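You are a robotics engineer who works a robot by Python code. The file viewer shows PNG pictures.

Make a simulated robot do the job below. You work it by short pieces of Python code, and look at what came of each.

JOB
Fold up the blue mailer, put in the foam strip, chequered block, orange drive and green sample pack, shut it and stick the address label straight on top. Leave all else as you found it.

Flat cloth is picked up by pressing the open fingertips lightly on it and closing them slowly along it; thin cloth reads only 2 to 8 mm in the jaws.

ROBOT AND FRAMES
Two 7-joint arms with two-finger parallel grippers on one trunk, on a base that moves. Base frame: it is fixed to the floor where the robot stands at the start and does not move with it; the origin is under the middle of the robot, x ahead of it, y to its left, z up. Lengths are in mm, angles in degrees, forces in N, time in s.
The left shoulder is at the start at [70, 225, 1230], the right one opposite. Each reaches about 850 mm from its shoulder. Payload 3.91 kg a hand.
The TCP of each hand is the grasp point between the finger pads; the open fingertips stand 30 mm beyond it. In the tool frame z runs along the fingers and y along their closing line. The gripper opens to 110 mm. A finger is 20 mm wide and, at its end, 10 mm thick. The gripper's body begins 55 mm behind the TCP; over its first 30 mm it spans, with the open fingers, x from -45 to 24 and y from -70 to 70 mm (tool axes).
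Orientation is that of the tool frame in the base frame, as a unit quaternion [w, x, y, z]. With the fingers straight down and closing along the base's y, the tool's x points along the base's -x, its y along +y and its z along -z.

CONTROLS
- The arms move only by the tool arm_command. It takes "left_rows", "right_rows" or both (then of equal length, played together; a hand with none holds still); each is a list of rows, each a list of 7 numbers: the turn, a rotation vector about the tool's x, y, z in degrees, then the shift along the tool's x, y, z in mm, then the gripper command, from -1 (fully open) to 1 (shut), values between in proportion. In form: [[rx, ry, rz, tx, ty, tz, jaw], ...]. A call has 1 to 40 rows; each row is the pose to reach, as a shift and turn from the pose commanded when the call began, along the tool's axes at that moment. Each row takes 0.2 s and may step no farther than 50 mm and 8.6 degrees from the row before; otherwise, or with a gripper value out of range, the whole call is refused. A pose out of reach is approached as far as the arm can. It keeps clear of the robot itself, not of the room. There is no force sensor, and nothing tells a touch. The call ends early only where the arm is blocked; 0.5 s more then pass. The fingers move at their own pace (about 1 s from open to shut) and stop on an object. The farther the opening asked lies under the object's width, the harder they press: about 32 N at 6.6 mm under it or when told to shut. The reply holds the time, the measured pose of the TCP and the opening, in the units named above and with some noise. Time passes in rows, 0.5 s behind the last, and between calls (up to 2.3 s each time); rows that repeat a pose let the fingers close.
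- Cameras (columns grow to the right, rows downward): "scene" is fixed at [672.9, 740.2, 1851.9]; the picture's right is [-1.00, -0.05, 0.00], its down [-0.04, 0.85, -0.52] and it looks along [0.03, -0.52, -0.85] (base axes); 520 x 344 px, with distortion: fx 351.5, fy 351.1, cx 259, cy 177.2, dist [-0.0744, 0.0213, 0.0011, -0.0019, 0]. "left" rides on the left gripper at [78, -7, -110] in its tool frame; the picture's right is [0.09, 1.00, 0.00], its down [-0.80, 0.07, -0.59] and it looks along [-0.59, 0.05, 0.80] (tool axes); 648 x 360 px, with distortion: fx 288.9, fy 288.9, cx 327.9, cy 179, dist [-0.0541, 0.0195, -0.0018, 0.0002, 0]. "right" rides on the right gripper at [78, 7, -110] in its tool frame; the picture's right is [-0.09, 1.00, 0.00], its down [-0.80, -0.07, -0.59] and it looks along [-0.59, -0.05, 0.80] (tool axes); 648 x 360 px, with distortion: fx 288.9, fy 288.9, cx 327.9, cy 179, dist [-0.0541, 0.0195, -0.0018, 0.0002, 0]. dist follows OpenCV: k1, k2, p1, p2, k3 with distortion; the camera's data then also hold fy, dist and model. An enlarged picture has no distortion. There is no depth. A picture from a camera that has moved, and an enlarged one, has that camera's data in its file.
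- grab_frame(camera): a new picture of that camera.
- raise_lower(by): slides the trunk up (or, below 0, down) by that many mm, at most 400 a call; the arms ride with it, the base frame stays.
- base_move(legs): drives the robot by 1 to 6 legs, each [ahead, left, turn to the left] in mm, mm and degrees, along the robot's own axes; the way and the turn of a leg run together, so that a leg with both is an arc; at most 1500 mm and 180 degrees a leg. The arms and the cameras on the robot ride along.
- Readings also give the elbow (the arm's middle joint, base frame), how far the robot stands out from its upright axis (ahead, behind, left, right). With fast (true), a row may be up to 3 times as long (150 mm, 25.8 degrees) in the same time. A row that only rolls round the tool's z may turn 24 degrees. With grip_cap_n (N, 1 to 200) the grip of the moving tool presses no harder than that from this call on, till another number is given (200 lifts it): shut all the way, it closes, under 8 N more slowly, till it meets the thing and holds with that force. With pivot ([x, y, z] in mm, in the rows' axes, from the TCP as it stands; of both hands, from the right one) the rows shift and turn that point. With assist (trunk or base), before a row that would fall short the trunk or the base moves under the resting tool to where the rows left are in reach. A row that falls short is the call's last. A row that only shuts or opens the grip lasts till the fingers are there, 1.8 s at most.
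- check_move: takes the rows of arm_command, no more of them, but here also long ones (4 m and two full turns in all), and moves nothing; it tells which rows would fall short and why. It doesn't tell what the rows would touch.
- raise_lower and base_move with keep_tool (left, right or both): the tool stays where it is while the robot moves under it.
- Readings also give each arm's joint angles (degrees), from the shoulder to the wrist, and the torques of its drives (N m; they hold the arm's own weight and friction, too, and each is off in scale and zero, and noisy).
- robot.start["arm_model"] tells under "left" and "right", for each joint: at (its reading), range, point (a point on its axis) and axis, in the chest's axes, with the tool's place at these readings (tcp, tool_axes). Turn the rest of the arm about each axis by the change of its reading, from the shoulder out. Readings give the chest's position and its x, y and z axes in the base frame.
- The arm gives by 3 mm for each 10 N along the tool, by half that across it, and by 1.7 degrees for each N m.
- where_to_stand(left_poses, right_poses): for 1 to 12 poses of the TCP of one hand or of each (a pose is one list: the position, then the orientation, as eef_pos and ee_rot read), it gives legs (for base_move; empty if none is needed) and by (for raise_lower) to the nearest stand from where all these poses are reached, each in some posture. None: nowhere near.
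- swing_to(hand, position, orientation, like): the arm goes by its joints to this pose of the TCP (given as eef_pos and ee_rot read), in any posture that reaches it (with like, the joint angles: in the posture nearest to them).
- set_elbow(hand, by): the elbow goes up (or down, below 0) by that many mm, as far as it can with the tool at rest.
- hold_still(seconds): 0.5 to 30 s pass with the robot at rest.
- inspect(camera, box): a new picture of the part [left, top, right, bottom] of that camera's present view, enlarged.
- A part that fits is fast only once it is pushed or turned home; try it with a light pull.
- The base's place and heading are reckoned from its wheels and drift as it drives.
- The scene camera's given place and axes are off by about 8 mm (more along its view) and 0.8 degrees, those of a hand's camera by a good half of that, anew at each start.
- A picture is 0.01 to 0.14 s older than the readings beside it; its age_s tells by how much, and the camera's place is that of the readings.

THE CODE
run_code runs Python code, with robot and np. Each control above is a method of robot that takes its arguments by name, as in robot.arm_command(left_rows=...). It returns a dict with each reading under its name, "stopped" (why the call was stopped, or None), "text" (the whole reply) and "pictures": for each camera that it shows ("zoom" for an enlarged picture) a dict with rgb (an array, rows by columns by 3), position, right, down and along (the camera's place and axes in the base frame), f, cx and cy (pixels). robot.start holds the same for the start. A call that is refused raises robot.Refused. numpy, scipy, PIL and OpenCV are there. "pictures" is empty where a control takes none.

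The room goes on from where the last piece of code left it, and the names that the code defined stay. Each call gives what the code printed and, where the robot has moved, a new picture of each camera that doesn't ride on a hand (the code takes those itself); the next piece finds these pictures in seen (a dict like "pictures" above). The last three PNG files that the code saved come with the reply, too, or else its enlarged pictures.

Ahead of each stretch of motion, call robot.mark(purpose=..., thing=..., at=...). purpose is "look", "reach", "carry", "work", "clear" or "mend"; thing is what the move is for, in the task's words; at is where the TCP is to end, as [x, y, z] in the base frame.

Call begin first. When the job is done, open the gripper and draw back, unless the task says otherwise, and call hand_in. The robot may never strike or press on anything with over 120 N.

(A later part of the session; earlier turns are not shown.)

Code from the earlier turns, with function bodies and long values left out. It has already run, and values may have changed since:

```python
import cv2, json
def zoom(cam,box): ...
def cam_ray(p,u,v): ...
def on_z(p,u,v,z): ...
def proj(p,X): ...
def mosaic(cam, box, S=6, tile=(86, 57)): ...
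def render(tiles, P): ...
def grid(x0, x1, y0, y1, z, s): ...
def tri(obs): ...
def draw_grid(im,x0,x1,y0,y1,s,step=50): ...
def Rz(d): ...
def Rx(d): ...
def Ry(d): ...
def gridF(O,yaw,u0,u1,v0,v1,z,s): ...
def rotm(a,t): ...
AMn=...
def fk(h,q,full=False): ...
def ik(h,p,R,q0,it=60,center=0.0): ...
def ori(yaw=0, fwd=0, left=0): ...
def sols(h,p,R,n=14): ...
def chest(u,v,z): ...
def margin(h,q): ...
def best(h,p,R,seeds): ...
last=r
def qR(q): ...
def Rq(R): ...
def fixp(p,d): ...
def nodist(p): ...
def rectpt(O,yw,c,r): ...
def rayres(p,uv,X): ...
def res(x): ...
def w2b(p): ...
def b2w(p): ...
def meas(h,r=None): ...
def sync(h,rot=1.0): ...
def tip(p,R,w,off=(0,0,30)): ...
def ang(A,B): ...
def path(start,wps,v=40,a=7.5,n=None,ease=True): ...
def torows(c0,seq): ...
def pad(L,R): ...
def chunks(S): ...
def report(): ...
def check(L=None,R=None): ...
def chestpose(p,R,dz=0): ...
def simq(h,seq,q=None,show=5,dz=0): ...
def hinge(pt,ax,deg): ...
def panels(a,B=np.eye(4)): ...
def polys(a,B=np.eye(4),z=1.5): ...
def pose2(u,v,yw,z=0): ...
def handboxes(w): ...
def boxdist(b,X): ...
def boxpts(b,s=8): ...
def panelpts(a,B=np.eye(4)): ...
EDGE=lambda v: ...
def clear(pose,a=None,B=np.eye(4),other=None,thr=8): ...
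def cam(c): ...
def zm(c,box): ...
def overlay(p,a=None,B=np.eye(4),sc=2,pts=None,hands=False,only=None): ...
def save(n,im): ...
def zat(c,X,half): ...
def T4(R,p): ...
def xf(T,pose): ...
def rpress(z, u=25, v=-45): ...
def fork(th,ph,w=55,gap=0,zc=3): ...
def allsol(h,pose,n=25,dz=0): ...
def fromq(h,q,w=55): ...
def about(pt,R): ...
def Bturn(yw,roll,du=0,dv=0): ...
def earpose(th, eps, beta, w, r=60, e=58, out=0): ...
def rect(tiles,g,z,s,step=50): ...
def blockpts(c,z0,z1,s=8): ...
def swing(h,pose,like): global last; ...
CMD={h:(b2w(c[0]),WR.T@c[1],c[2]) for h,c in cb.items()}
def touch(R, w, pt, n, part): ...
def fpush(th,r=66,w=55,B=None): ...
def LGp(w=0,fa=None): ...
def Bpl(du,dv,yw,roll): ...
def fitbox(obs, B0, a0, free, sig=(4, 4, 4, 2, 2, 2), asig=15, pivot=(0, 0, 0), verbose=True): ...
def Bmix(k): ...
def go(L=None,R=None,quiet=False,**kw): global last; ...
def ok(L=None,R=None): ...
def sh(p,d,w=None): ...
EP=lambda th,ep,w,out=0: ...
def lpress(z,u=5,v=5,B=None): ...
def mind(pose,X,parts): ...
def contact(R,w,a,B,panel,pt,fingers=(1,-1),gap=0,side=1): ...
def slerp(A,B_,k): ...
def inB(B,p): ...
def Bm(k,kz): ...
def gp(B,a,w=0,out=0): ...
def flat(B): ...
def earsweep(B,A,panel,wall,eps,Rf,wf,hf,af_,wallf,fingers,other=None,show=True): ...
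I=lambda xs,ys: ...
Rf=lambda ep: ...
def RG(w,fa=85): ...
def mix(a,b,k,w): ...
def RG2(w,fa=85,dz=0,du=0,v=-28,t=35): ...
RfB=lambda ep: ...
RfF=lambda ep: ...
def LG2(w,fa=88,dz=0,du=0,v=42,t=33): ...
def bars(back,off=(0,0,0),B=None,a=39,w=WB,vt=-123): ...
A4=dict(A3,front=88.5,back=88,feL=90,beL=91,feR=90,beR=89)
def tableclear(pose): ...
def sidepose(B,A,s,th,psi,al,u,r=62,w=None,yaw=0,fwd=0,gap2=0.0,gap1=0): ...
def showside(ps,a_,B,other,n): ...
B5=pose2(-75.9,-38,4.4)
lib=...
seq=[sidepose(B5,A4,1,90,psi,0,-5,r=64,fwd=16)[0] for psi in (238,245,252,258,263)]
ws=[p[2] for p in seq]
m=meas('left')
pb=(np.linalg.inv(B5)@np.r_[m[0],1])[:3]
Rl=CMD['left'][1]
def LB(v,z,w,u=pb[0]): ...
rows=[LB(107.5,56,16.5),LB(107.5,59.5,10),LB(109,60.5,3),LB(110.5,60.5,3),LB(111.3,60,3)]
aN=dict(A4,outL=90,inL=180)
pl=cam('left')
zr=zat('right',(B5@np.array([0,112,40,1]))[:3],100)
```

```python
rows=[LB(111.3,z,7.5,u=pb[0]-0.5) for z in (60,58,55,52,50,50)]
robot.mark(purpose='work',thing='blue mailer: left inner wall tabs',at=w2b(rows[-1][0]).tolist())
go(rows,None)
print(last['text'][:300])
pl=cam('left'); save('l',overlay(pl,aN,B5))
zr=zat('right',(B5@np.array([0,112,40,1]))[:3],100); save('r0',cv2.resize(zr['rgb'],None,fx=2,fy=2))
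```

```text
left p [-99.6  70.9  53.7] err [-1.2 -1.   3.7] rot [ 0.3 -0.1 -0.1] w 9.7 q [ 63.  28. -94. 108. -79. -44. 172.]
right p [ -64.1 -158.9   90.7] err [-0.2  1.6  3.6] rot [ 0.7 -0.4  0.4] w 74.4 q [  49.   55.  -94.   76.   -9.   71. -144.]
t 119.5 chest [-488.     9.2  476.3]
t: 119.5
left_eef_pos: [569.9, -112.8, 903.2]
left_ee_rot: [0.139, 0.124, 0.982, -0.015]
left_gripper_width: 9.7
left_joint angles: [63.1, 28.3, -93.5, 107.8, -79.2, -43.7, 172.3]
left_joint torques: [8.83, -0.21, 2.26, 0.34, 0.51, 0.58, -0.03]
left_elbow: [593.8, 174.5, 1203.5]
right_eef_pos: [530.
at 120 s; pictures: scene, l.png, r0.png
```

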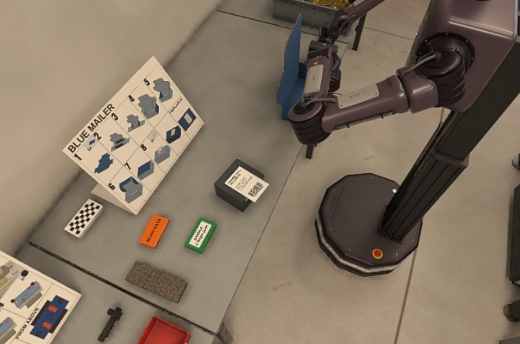

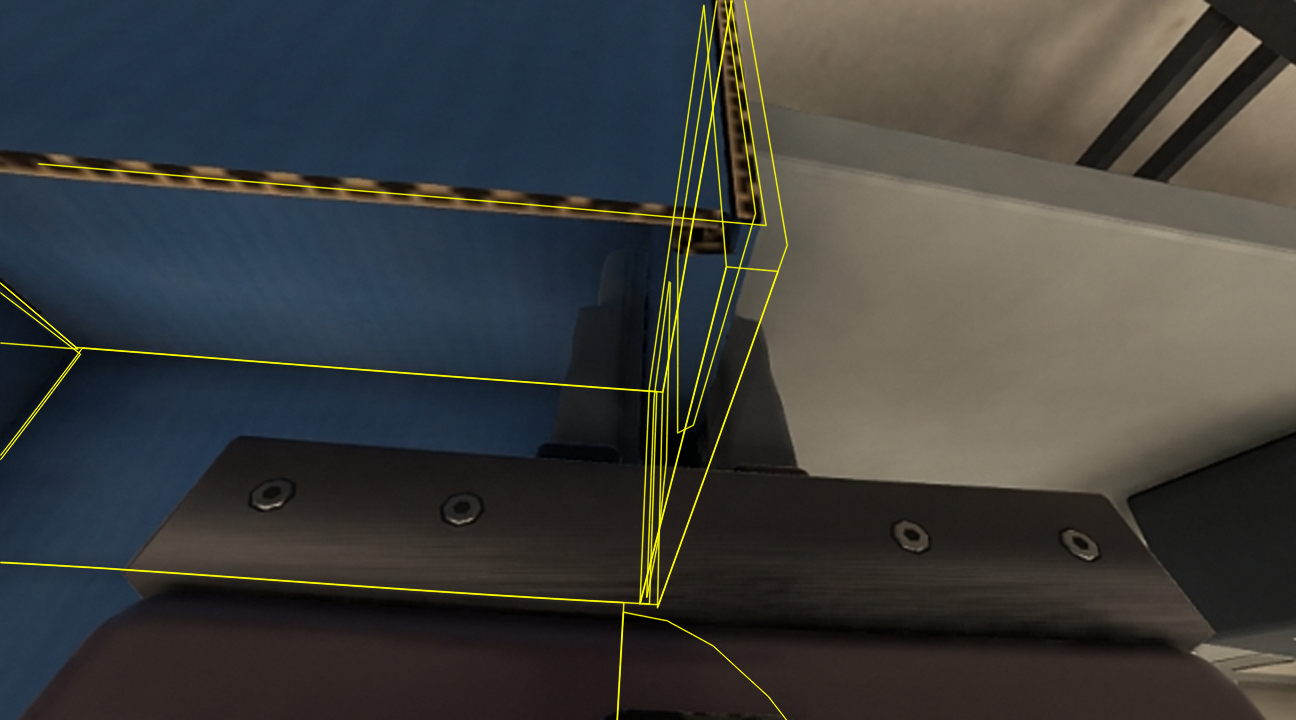

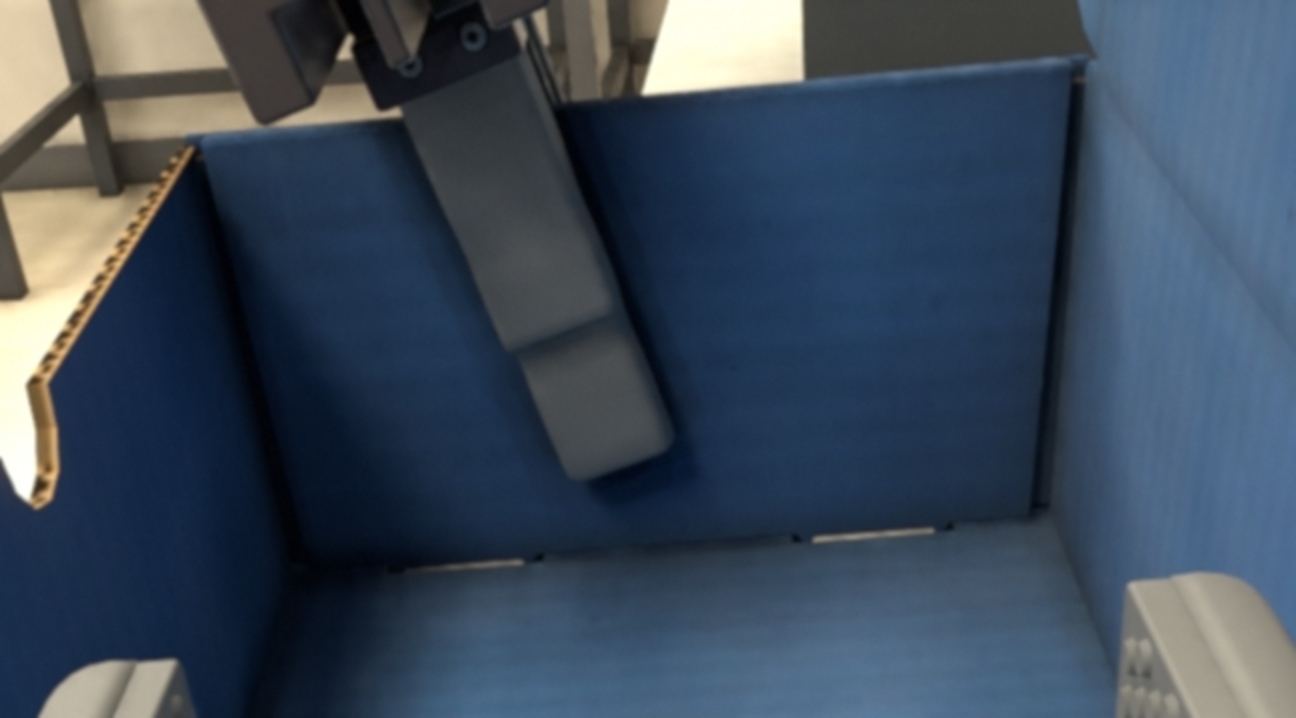

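```python
print(last['text']); print([k for k in last])
ims=[]
for u in (-40,40):
    z=zat('right',(B5@np.array([u,112,4,1]))[:3],36); ims.append(z['rgb']); print(z['rgb'].shape)
save('t',cv2.resize(np.vstack(ims),None,fx=1.6,fy=1.6))
z=zat('left',(B5@np.array([-76,112,86,1]))[:3],45); save('l',cv2.resize(z['rgb'],None,fx=2,fy=2))
```

```text
t: 119.5
left_eef_pos: [569.9, -112.8, 903.2]
left_ee_rot: [0.139, 0.124, 0.982, -0.015]
left_gripper_width: 9.7
left_joint angles: [63.1, 28.3, -93.5, 107.8, -79.2, -43.7, 172.3]
left_joint torques: [8.83, -0.21, 2.26, 0.34, 0.51, 0.58, -0.03]
left_elbow: [593.8, 174.5, 1203.5]
right_eef_pos: [530.0, -341.8, 940.2]
right_ee_rot: [-0.424, 0.567, 0.446, 0.548]
right_gripper_width: 74.4
right_joint angles: [49.3, 54.7, -94.5, 75.5, -9.2, 71.3, -143.7]
right_joint torques: [6.31, 6.47, 2.43, -0.81, -0.08, -1.36, 0.03]
right_elbow: [226.3, -549.1, 1202.6]
left joints allow a turn about the tool's z of: [360.0, 0.0]
trunk travel left (down, up): [-822.0, 118.0]
robot x, y, heading: [181.7, -46.6, -19.7]
stands out: [503.0, 265.0, 410.0, 524.0]
chest position: [182.2, -46.9, 1325.8]
chest axes: [[0.9421, -0.3353, -0.001], [0.3353, 0.9421, 0.0006], [0.0007, -0.0009, 1.0]]
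['stopped', 'text', 't', 'left_eef_pos', 'left_ee_rot', 'left_gripper_width', 'left_joint angles', 'left_joint torques', 'left_elbow', 'right_eef_pos', 'right_ee_rot', 'right_gripper_width', 'right_joint angles', 'right_joint torques', 'right_elbow', "left joints allow a turn about the tool's z of", 'trunk travel left (down, up)', 'robot x, y, heading', 'stands out', 'chest position', 'chest axes', 'pictures']
(359, 648, 3)
(359, 648, 3)
at 120 s; pictures: t.png, l.png
```

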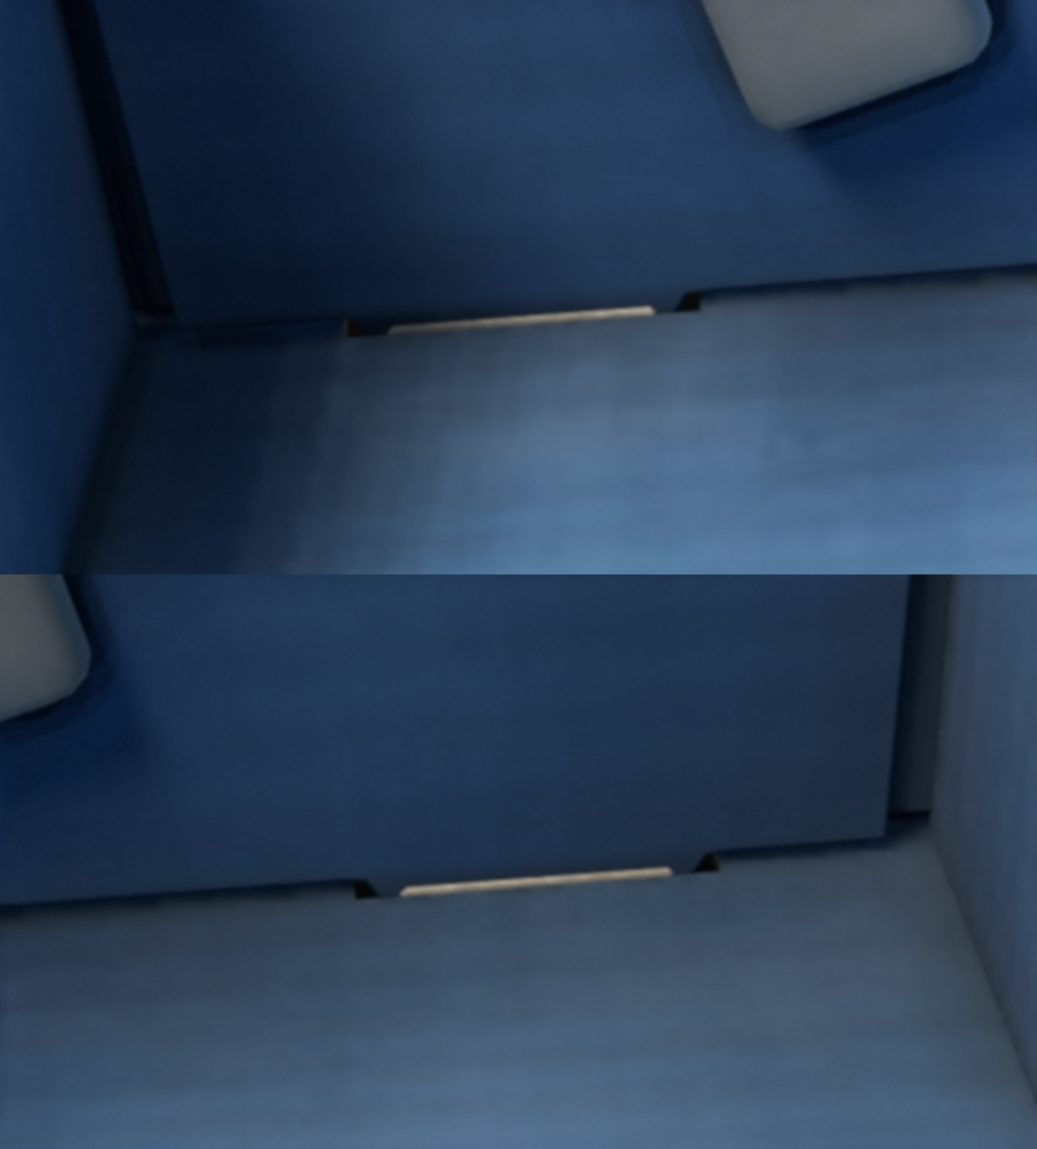

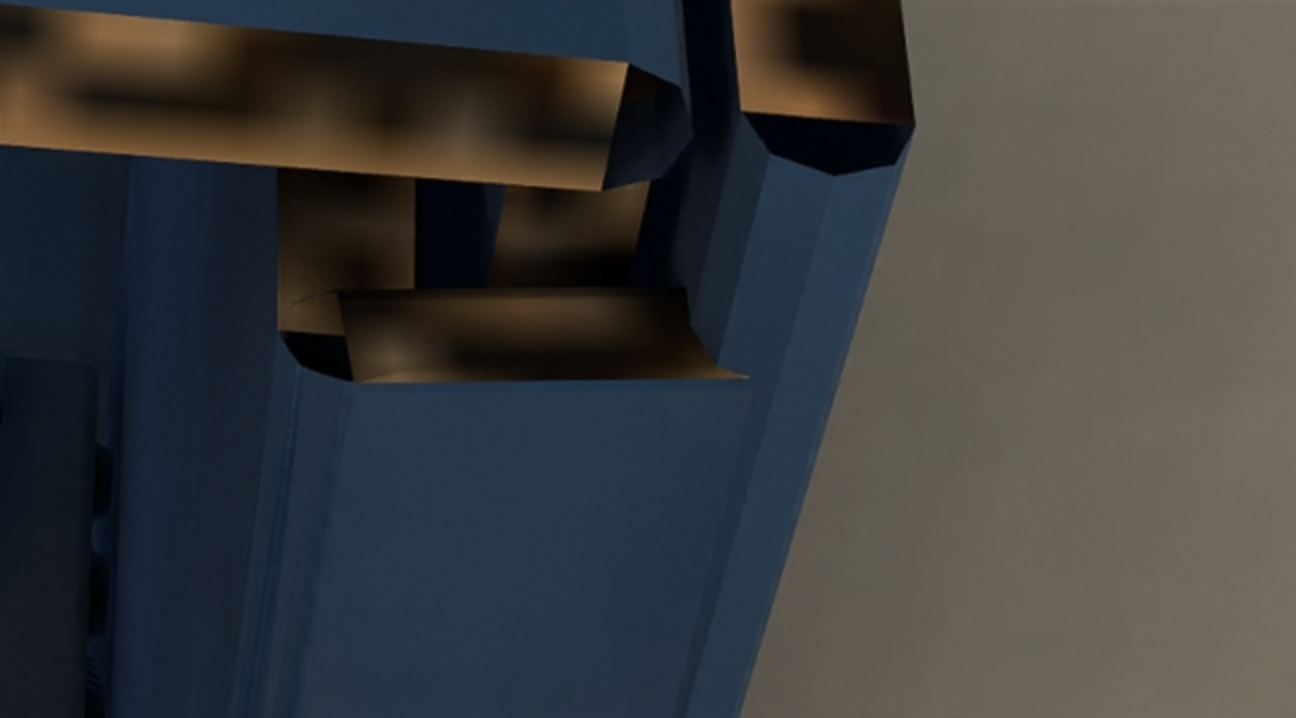

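```python
rows=[LB(110.8,z,7.5,u=pb[0]-0.5) for z in (45,41,38,36,36)]
robot.mark(purpose='work',thing='blue mailer: press left wall top down',at=w2b(rows[-1][0]).tolist())
go(rows,None)
def tabs(camn,B,s,name='t'):
    ims=[zat(camn,(B@np.array([u,s*112,4,1]))[:3],36)['rgb'] for u in (-40,40)]
    save(name,cv2.resize(np.vstack(ims),None,fx=1.6,fy=1.6))
tabs('right',B5,1)
zr=zat('right',(B5@np.array([0,112,50,1]))[:3],100); save('r0',cv2.resize(zr['rgb'],None,fx=2,fy=2))
z=zat('left',(B5@np.array([-76,112,86,1]))[:3],45); save('l',cv2.resize(z['rgb'],None,fx=2,fy=2))
```

```text
left p [-99.6  71.8  38.1] err [-1.2  0.4  2.1] rot [0.2 0.6 0.2] w 9.3 q [ 62.  28. -94. 106. -76. -44. 169.]
right p [ -64.3 -158.8   90.7] err [-0.3  1.7  3.6] rot [ 0.7 -0.4  0.4] w 74.5 q [  49.   55.  -94.   76.   -9.   71. -144.]
t 120.9 chest [-487.8    9.6  476.2]
at 121 s; pictures: scene, t.png, r0.png, l.png
```

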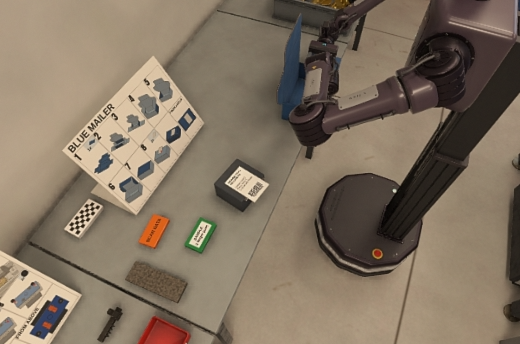

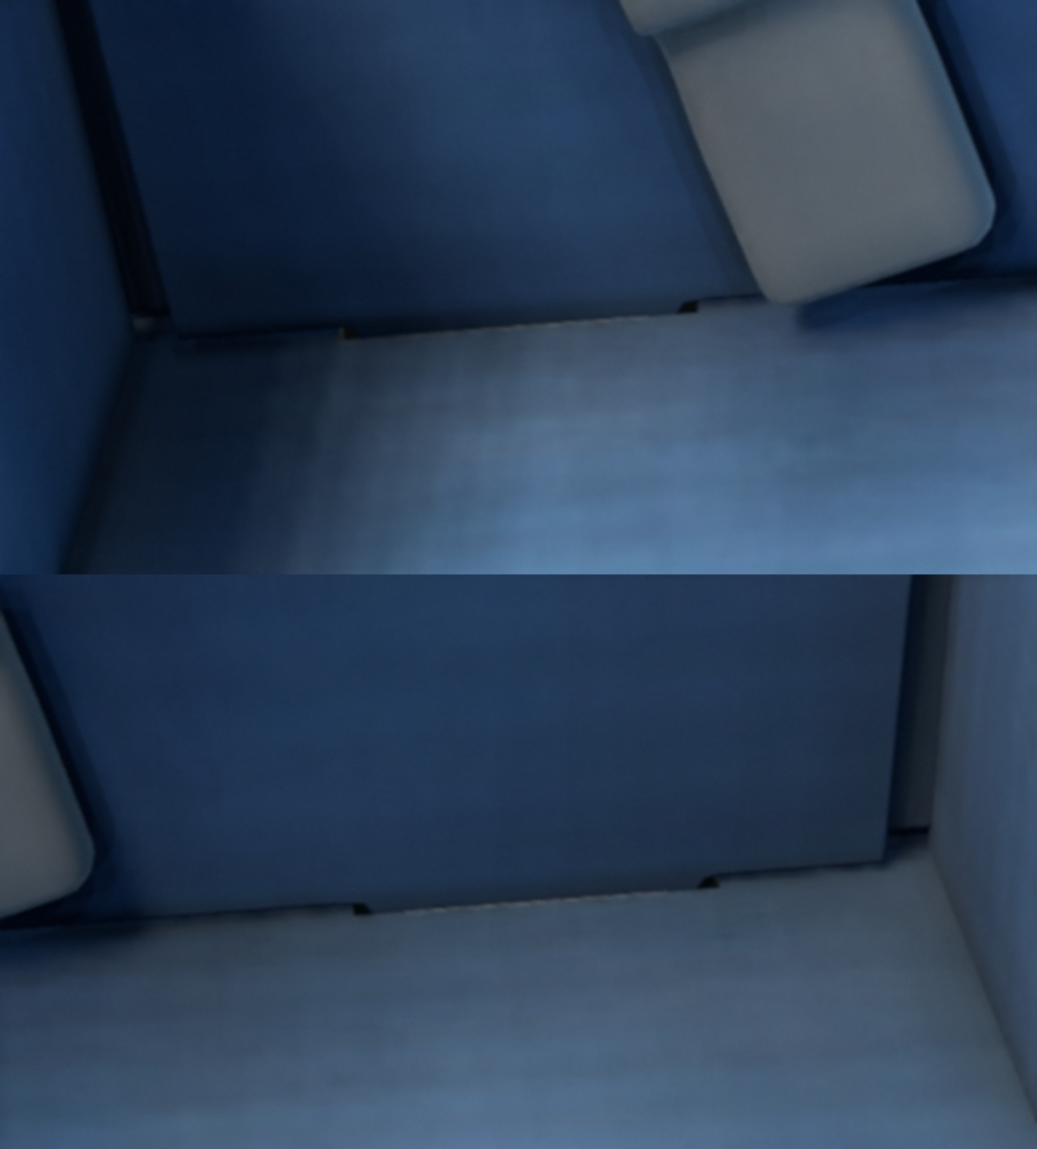

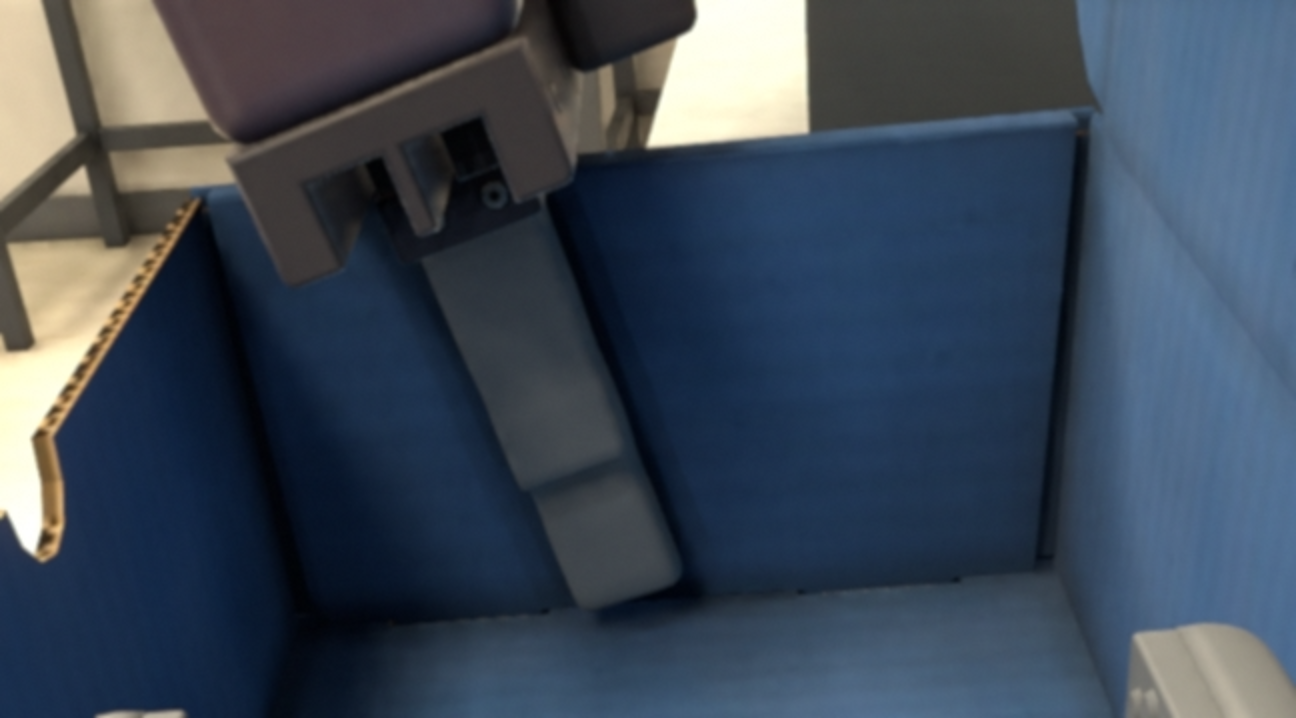

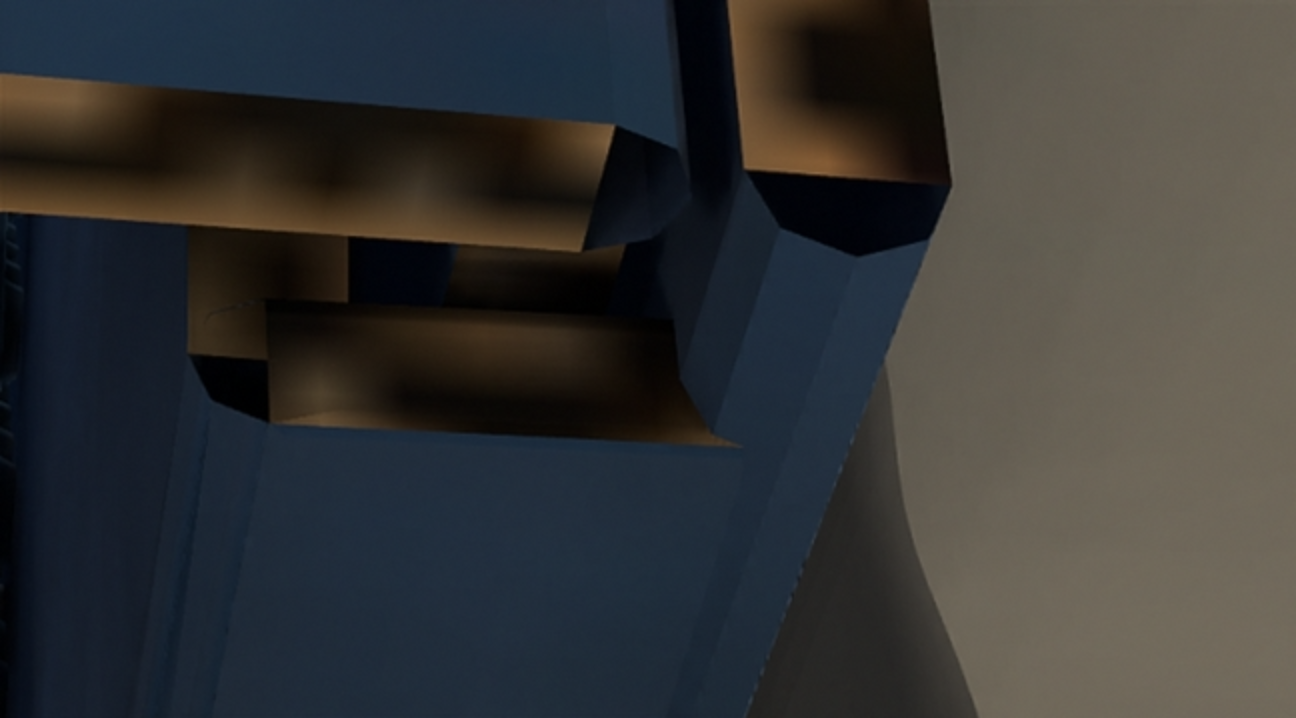

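```python
robot.mark(purpose='work',thing='blue mailer: press left wall home and check it',at=w2b(LB(111,46,24)[0]).tolist())
go([LB(111,z,7.5,u=pb[0]-0.5) for z in (33,31.5)],None)
tabs('right',B5,1,'t0')
go([LB(111,z,24,u=pb[0]-0.5) for z in (35,38,41,44,46)],None)
tabs('right',B5,1)
zr=zat('right',(B5@np.array([0,112,50,1]))[:3],100); save('r0',cv2.resize(zr['rgb'],None,fx=2,fy=2))
```

```text
left p [-99.6  71.8  38.1] err [-1.2  0.2  6.6] rot [0.2 0.6 0. ] w 9.4 q [ 62.  28. -94. 105. -76. -44. 169.]
right p [ -64.3 -158.8   90.7] err [-0.3  1.7  3.6] rot [ 0.6 -0.4  0.5] w 74.5 q [  49.   55.  -94.   75.   -9.   71. -144.]
t 121.4 chest [-488.5    9.5  476.4]
left p [-99.1  71.   42.9] err [-0.7 -0.6 -3.1] rot [ 0.1 -0.1  0. ] w 24.4 q [ 62.  28. -94. 107. -77. -45. 170.]
right p [ -64.1 -158.9   90.7] err [-0.2  1.6  3.6] rot [ 0.7 -0.4  0.4] w 74.5 q [  49.   55.  -94.   76.   -9.   71. -144.]
t 123.4 chest [-487.6    9.5  475.9]
at 123 s; pictures: scene, t0.png, t.png, r0.png
```

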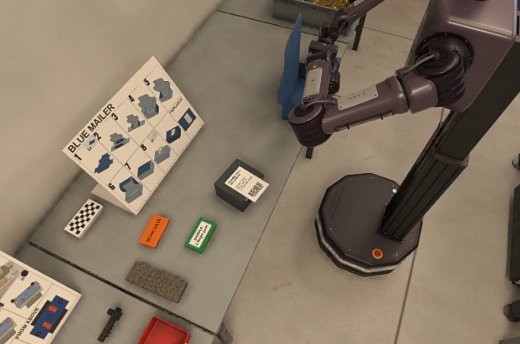

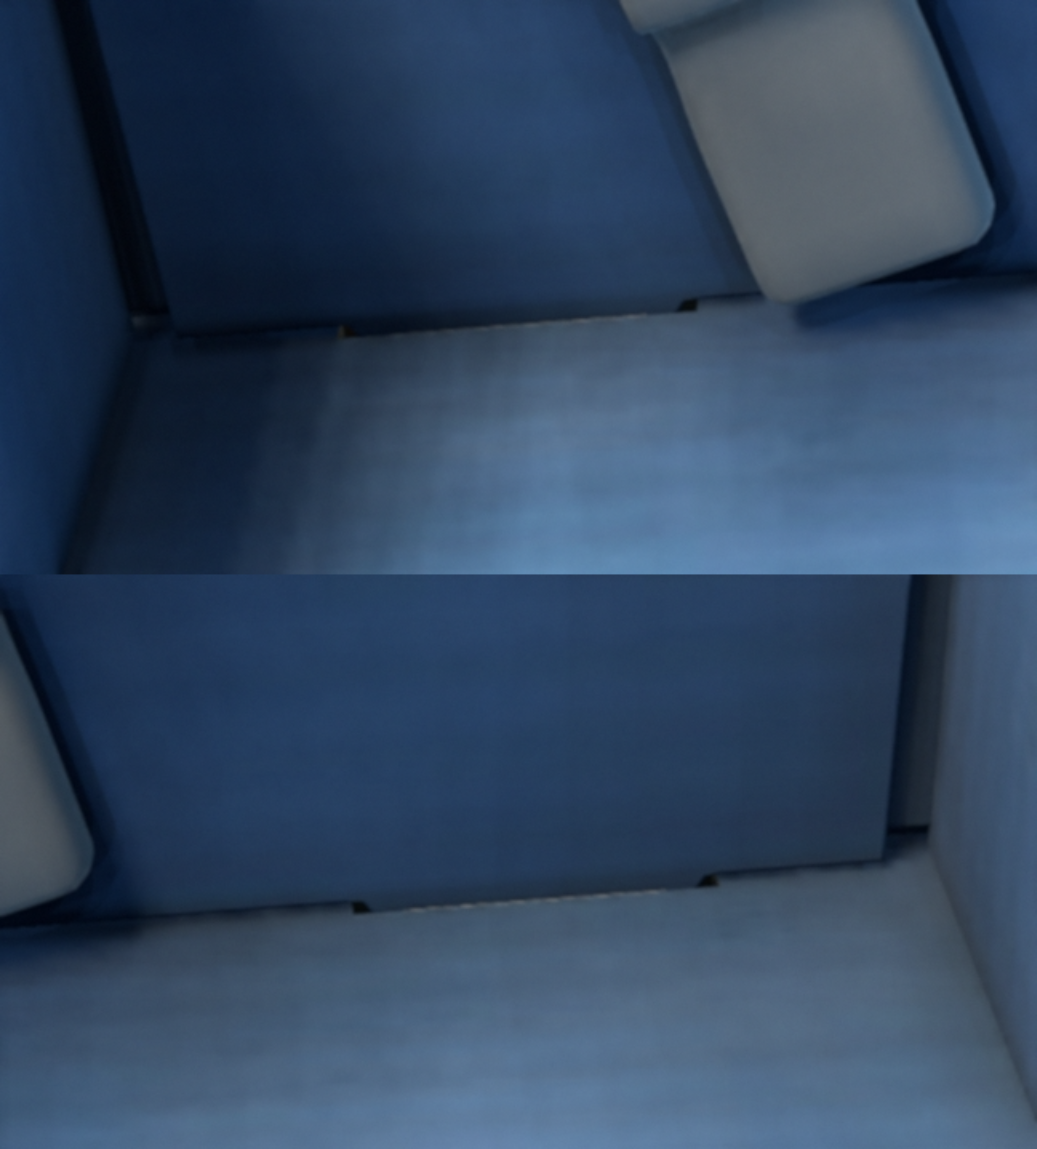

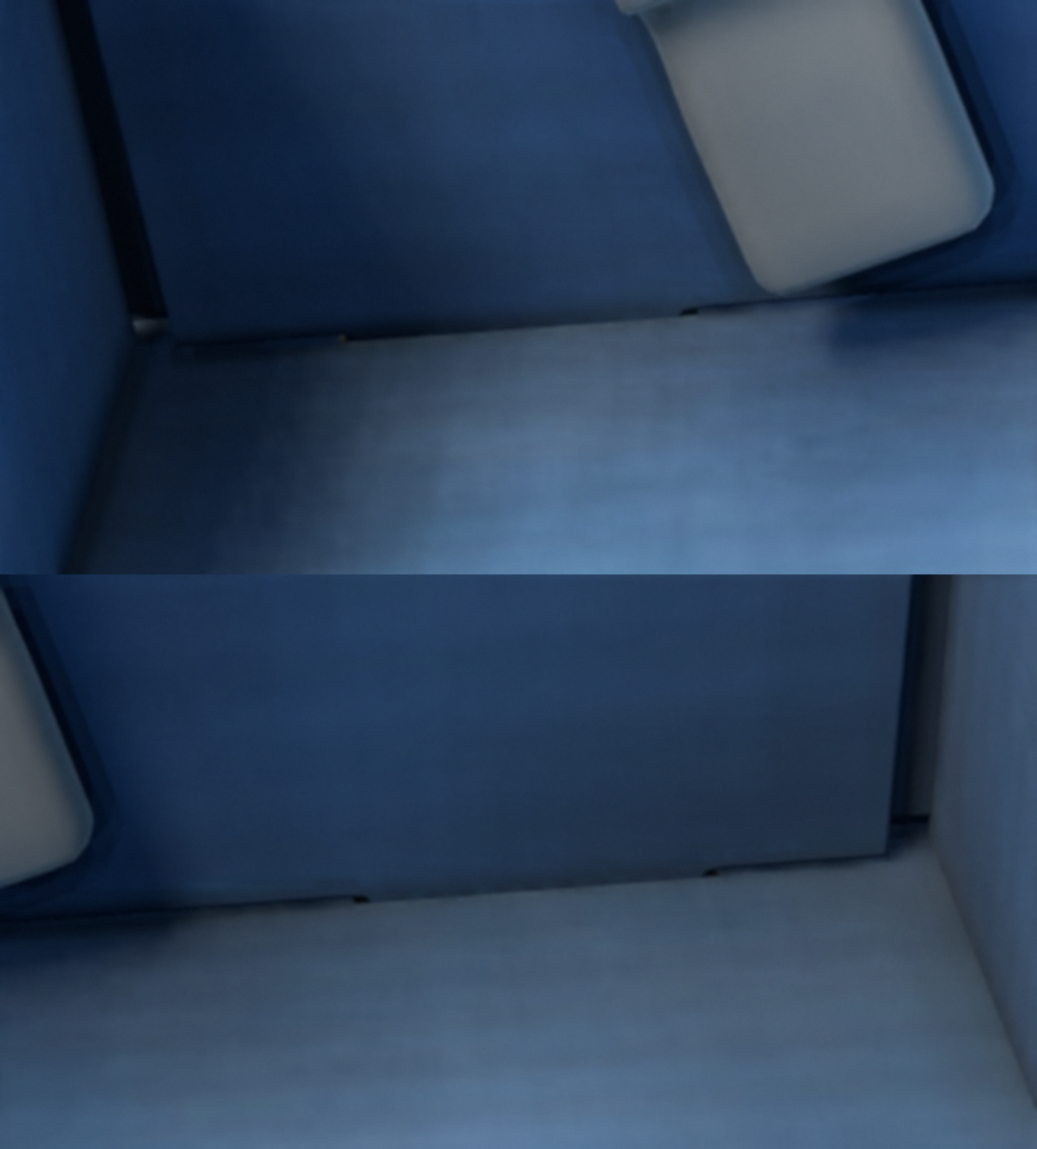

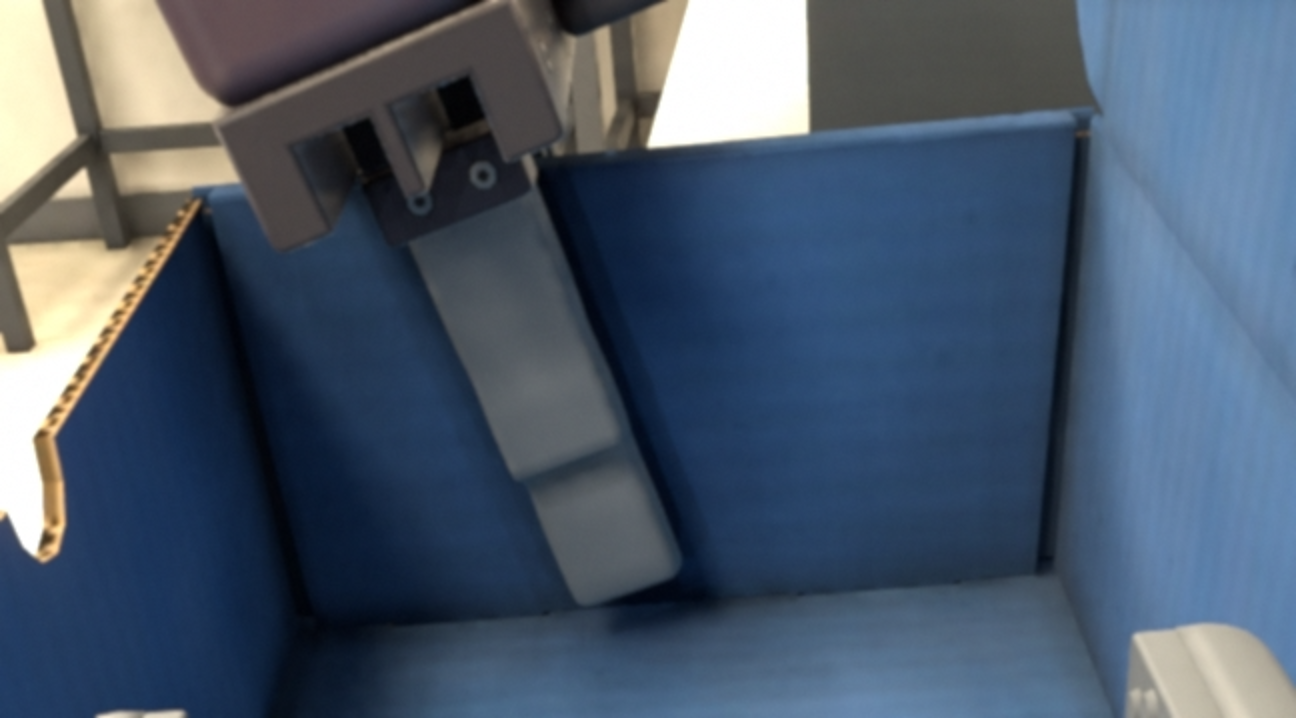

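```python
A5=dict(A4,outL=90,inL=180,front=89,back=88.5)
pl=cam('left'); pr=cam('right'); ps_=cam('scene')
save('l',overlay(pl,A5,B5)); save('r',overlay(pr,A5,B5))
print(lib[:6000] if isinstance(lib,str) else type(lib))
```

```text
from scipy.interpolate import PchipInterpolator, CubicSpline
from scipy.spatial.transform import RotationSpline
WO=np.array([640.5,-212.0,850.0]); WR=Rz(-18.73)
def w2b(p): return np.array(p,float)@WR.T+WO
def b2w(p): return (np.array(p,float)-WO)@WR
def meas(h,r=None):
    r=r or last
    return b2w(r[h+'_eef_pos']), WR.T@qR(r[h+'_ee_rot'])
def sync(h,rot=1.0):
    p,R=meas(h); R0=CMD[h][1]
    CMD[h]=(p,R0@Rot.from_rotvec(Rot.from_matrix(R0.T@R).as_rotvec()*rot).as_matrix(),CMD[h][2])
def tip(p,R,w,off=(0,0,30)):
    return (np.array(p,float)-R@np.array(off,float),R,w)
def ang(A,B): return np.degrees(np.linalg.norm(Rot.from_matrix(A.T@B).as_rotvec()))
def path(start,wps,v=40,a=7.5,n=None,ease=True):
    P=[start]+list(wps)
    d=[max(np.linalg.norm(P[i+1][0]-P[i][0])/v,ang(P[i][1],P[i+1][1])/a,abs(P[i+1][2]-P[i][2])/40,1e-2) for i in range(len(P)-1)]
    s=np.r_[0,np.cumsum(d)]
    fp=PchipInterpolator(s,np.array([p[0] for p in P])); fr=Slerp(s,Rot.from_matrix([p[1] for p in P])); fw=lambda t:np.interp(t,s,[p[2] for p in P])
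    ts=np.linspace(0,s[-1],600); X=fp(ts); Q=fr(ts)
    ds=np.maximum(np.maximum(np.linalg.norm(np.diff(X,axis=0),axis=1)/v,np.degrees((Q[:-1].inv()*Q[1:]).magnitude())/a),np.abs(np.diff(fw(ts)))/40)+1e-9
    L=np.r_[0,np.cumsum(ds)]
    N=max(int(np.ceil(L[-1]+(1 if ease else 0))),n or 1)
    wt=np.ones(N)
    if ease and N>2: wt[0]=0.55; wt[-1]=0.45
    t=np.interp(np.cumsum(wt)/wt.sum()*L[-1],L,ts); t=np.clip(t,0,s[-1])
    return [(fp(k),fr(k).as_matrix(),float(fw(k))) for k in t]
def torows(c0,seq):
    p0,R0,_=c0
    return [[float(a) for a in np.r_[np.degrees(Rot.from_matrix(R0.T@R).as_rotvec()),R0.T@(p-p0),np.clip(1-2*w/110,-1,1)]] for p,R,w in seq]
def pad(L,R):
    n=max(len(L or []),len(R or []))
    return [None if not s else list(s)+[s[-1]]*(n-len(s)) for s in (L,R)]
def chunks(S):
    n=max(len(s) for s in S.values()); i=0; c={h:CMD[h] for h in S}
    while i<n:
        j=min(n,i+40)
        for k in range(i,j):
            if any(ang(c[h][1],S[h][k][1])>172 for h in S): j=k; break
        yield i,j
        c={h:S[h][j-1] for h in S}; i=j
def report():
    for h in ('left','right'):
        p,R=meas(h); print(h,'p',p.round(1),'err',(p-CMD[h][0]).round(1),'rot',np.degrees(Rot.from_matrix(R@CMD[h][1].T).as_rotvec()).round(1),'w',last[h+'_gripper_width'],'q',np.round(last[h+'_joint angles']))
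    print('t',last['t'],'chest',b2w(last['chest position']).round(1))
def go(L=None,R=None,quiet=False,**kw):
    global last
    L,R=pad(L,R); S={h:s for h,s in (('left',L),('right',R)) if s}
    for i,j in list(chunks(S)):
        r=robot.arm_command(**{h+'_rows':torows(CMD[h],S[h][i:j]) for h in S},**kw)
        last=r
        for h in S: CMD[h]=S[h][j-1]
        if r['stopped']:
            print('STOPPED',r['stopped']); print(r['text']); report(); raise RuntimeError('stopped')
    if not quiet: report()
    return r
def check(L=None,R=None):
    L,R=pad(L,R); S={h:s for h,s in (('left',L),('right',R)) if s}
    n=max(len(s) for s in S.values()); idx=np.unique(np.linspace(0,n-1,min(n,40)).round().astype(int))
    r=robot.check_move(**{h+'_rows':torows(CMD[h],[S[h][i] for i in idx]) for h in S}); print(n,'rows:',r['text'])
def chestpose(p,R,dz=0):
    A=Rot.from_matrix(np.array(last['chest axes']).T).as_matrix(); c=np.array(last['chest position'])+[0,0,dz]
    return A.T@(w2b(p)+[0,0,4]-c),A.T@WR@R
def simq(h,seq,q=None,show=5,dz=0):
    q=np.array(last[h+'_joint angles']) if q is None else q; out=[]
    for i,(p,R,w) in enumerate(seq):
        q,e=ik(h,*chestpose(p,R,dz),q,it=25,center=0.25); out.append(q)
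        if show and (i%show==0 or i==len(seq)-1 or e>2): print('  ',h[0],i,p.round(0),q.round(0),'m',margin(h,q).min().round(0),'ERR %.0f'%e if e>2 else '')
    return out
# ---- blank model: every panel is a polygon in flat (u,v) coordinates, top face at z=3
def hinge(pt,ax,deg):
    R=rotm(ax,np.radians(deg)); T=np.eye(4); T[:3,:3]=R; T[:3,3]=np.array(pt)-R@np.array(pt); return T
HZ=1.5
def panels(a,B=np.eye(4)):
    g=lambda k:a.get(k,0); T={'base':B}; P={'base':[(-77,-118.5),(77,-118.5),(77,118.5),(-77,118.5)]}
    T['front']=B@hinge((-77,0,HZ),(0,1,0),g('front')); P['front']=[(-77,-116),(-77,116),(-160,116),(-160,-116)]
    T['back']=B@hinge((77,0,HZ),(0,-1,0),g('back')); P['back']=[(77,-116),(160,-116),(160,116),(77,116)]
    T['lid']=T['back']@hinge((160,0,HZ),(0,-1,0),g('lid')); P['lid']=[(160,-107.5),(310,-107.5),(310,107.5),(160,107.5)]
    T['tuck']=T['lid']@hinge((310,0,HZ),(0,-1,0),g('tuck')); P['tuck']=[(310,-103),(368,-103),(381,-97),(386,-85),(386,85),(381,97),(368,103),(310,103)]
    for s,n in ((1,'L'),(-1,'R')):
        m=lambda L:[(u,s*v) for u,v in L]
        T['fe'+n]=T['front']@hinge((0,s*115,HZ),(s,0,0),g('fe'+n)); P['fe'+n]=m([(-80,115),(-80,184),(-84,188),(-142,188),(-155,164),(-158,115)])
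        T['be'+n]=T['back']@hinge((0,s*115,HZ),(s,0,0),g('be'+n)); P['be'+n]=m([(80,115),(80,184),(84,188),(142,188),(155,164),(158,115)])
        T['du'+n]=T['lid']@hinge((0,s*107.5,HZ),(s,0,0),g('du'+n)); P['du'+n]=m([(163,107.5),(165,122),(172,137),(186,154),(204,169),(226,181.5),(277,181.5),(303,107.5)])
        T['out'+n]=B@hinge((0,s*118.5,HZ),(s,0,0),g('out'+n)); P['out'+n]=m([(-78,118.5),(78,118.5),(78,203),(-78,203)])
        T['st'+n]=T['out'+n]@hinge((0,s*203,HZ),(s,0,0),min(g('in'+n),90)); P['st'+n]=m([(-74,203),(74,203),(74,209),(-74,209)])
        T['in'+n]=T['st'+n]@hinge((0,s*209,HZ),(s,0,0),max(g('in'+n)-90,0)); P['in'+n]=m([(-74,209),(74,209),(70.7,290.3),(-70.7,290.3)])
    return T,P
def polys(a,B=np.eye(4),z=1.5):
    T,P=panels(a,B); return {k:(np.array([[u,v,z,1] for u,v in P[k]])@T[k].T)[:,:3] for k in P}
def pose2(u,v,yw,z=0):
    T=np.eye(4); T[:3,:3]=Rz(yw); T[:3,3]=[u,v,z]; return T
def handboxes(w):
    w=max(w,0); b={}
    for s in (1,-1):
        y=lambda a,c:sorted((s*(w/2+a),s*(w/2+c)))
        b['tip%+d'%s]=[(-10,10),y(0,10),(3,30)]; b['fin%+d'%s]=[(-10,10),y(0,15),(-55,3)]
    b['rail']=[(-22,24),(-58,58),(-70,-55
at 123 s; pictures: l.png, r.png
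```

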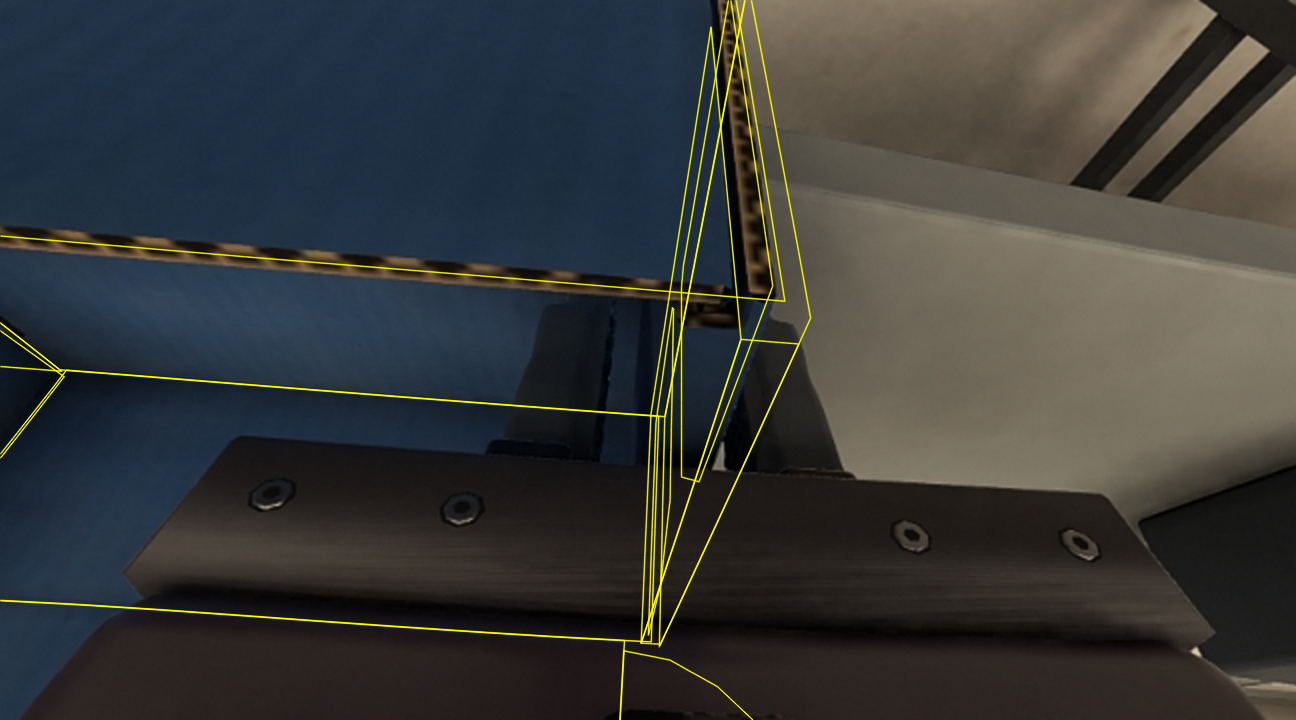

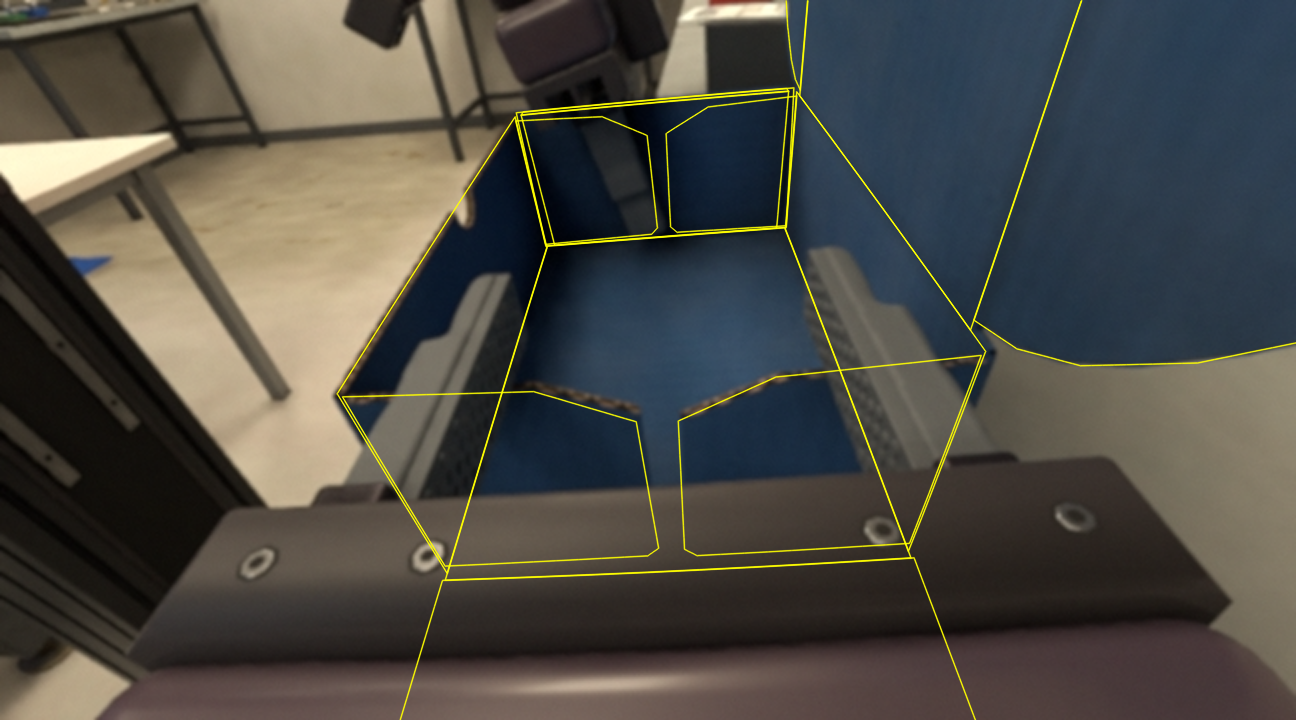

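```python
B5b=B5@T4(np.eye(3),[0,-1,0])
B6=pose2(-68,-38,-4)
def rollR(B,yaw,fwd,uend,A=A5,show=True,other=None,r=65):
    S=[(0,0,50,-58,0,5),(10,12,52,-58,10,0),(25,29,54,-55,30,0),(40,45,56,-45,50,0),(55,60,58,-35,68,0),(70,75,60,-25,80,0),(82,88,61,uend,86,0)]
    out=[]
    for th,psi,al,u,w,g in S:
        out.append(sidepose(B,A,-1,th,psi,al,u,r=r,w=w,yaw=yaw,fwd=fwd,gap1=g))
    for psi,al in [(100,62),(115,64),(130,62),(145,54),(160,43),(175,33),(190,23),(205,13),(220,5),(232,1),(245,0),(255,0)]:
        out.append(sidepose(B,A,-1,90,psi,al,uend,r=r,yaw=yaw,fwd=fwd))
    if show:
        for ps,a_ in out:
            c={k:v for k,v in clear(ps,a_,B,other=other,thr=14).items() if not (k.split('/')[1] in('inR','outR','stR','feR','beR') and k[:3] in('tip','fin'))}
            print(round(a_['outR']),round(a_['inR']),inB(B,ps[0]),ps[2],c)
    return out
Lg=xf(B6@np.linalg.inv(B5),LB(111,46,3))
RR6=rollR(B6,-180,16,-12,other=Lg)
q=np.array(last['right_joint angles'])
so=allsol('right',RR6[0][0]); print([s.round() for s in so])
dense=path(CMD['right'],[sh(CMD['right'],[0,-60,25]),sh(RR6[0][0],[0,-40,60])]+[p for p,_ in RR6])
qs=simq('right',dense,show=4)
```

```text
no outer contact
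no outer contact
0 0 [ -65. -297.  -21.] 0 {}
10 2 [ -65. -302.   19.] 10 {}
25 4 [ -62. -294.   63.] 30 {}
40 5 [ -52. -277.   91.] 50 {}
55 5 [ -42. -252.  109.] 68 {}
70 5 [ -32. -218.  122.] 80 {}
82 6 [ -19. -187.  126.] 86 {}
90 10 [ -19. -138.  165.] 0.5 {}
90 25 [ -19. -120.  160.] 0.5 {}
90 40 [ -19. -125.  113.] 89.5 {}
90 55 [ -19. -116.  106.] 94.0 {}
90 70 [ -19. -108.  103.] 88.5 {}
90 85 [ -19. -102.   95.] 83.5 {}
90 100 [-19. -97.  89.] 75.5 {}
90 115 [-19. -94.  82.] 66.5 {}
90 130 [-19. -94.  73.] 58.0 {}
90 142 [-19. -96.  65.] 49.0 {}
90 155 [ -19. -101.   56.] 36.5 {}
90 165 [ -19. -107.   51.] 26.0 {'rail/outR': 10.4, 'rail/stR': 10.3, 'rail/inR': 10.3}
[array([  48.,   79., -111.,   90.,    4.,   35.,  -63.]), array([ 23.,  79., -81.,  90.,  -5.,  35., -69.]), array([-19.,  69., -22.,  88., -33.,  31., -86.])]
   r 0 [ -64. -180.   96.] [  53.   57. -100.   76.   -1.   73. -136.] m 36.0 
   r 4 [ -75. -275.  109.] [  50.   70.  -98.   80.    5.   73. -115.] m 42.0 
   r 8 [-113. -332.   93.] [ 37.  83. -87.  88.   2.  62. -96.] m 53.0 
   r 12 [-147. -365.   62.] [ 28.  90. -83.  94.  -2.  49. -77.] m 50.0 
   r 16 [-154. -330.  -20.] [ 22.  79. -80.  90.  -6.  36. -69.] m 54.0 
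   r 20 [-126. -282.  111.] [ 25.  92. -72. 110.  -7.  36. -57.] m 34.0 
   r 24 [ -97. -169.  164.] [ 29.  85. -65. 121. -12.  22. -48.] m 23.0 
   r 28 [ -95. -151.  105.] [ 29.  76. -67. 118. -20.   8. -55.] m 26.0 
   r 32 [ -94. -133.   88.] [ 41.  61. -67. 122. -52. -28. -45.] m 22.0 
   r 36 [ -95. -143.   51.] [ 67.  45. -97. 114. -67. -40. -24.] m 17.0
at 123 s; pictures: none, as the robot has not moved
```

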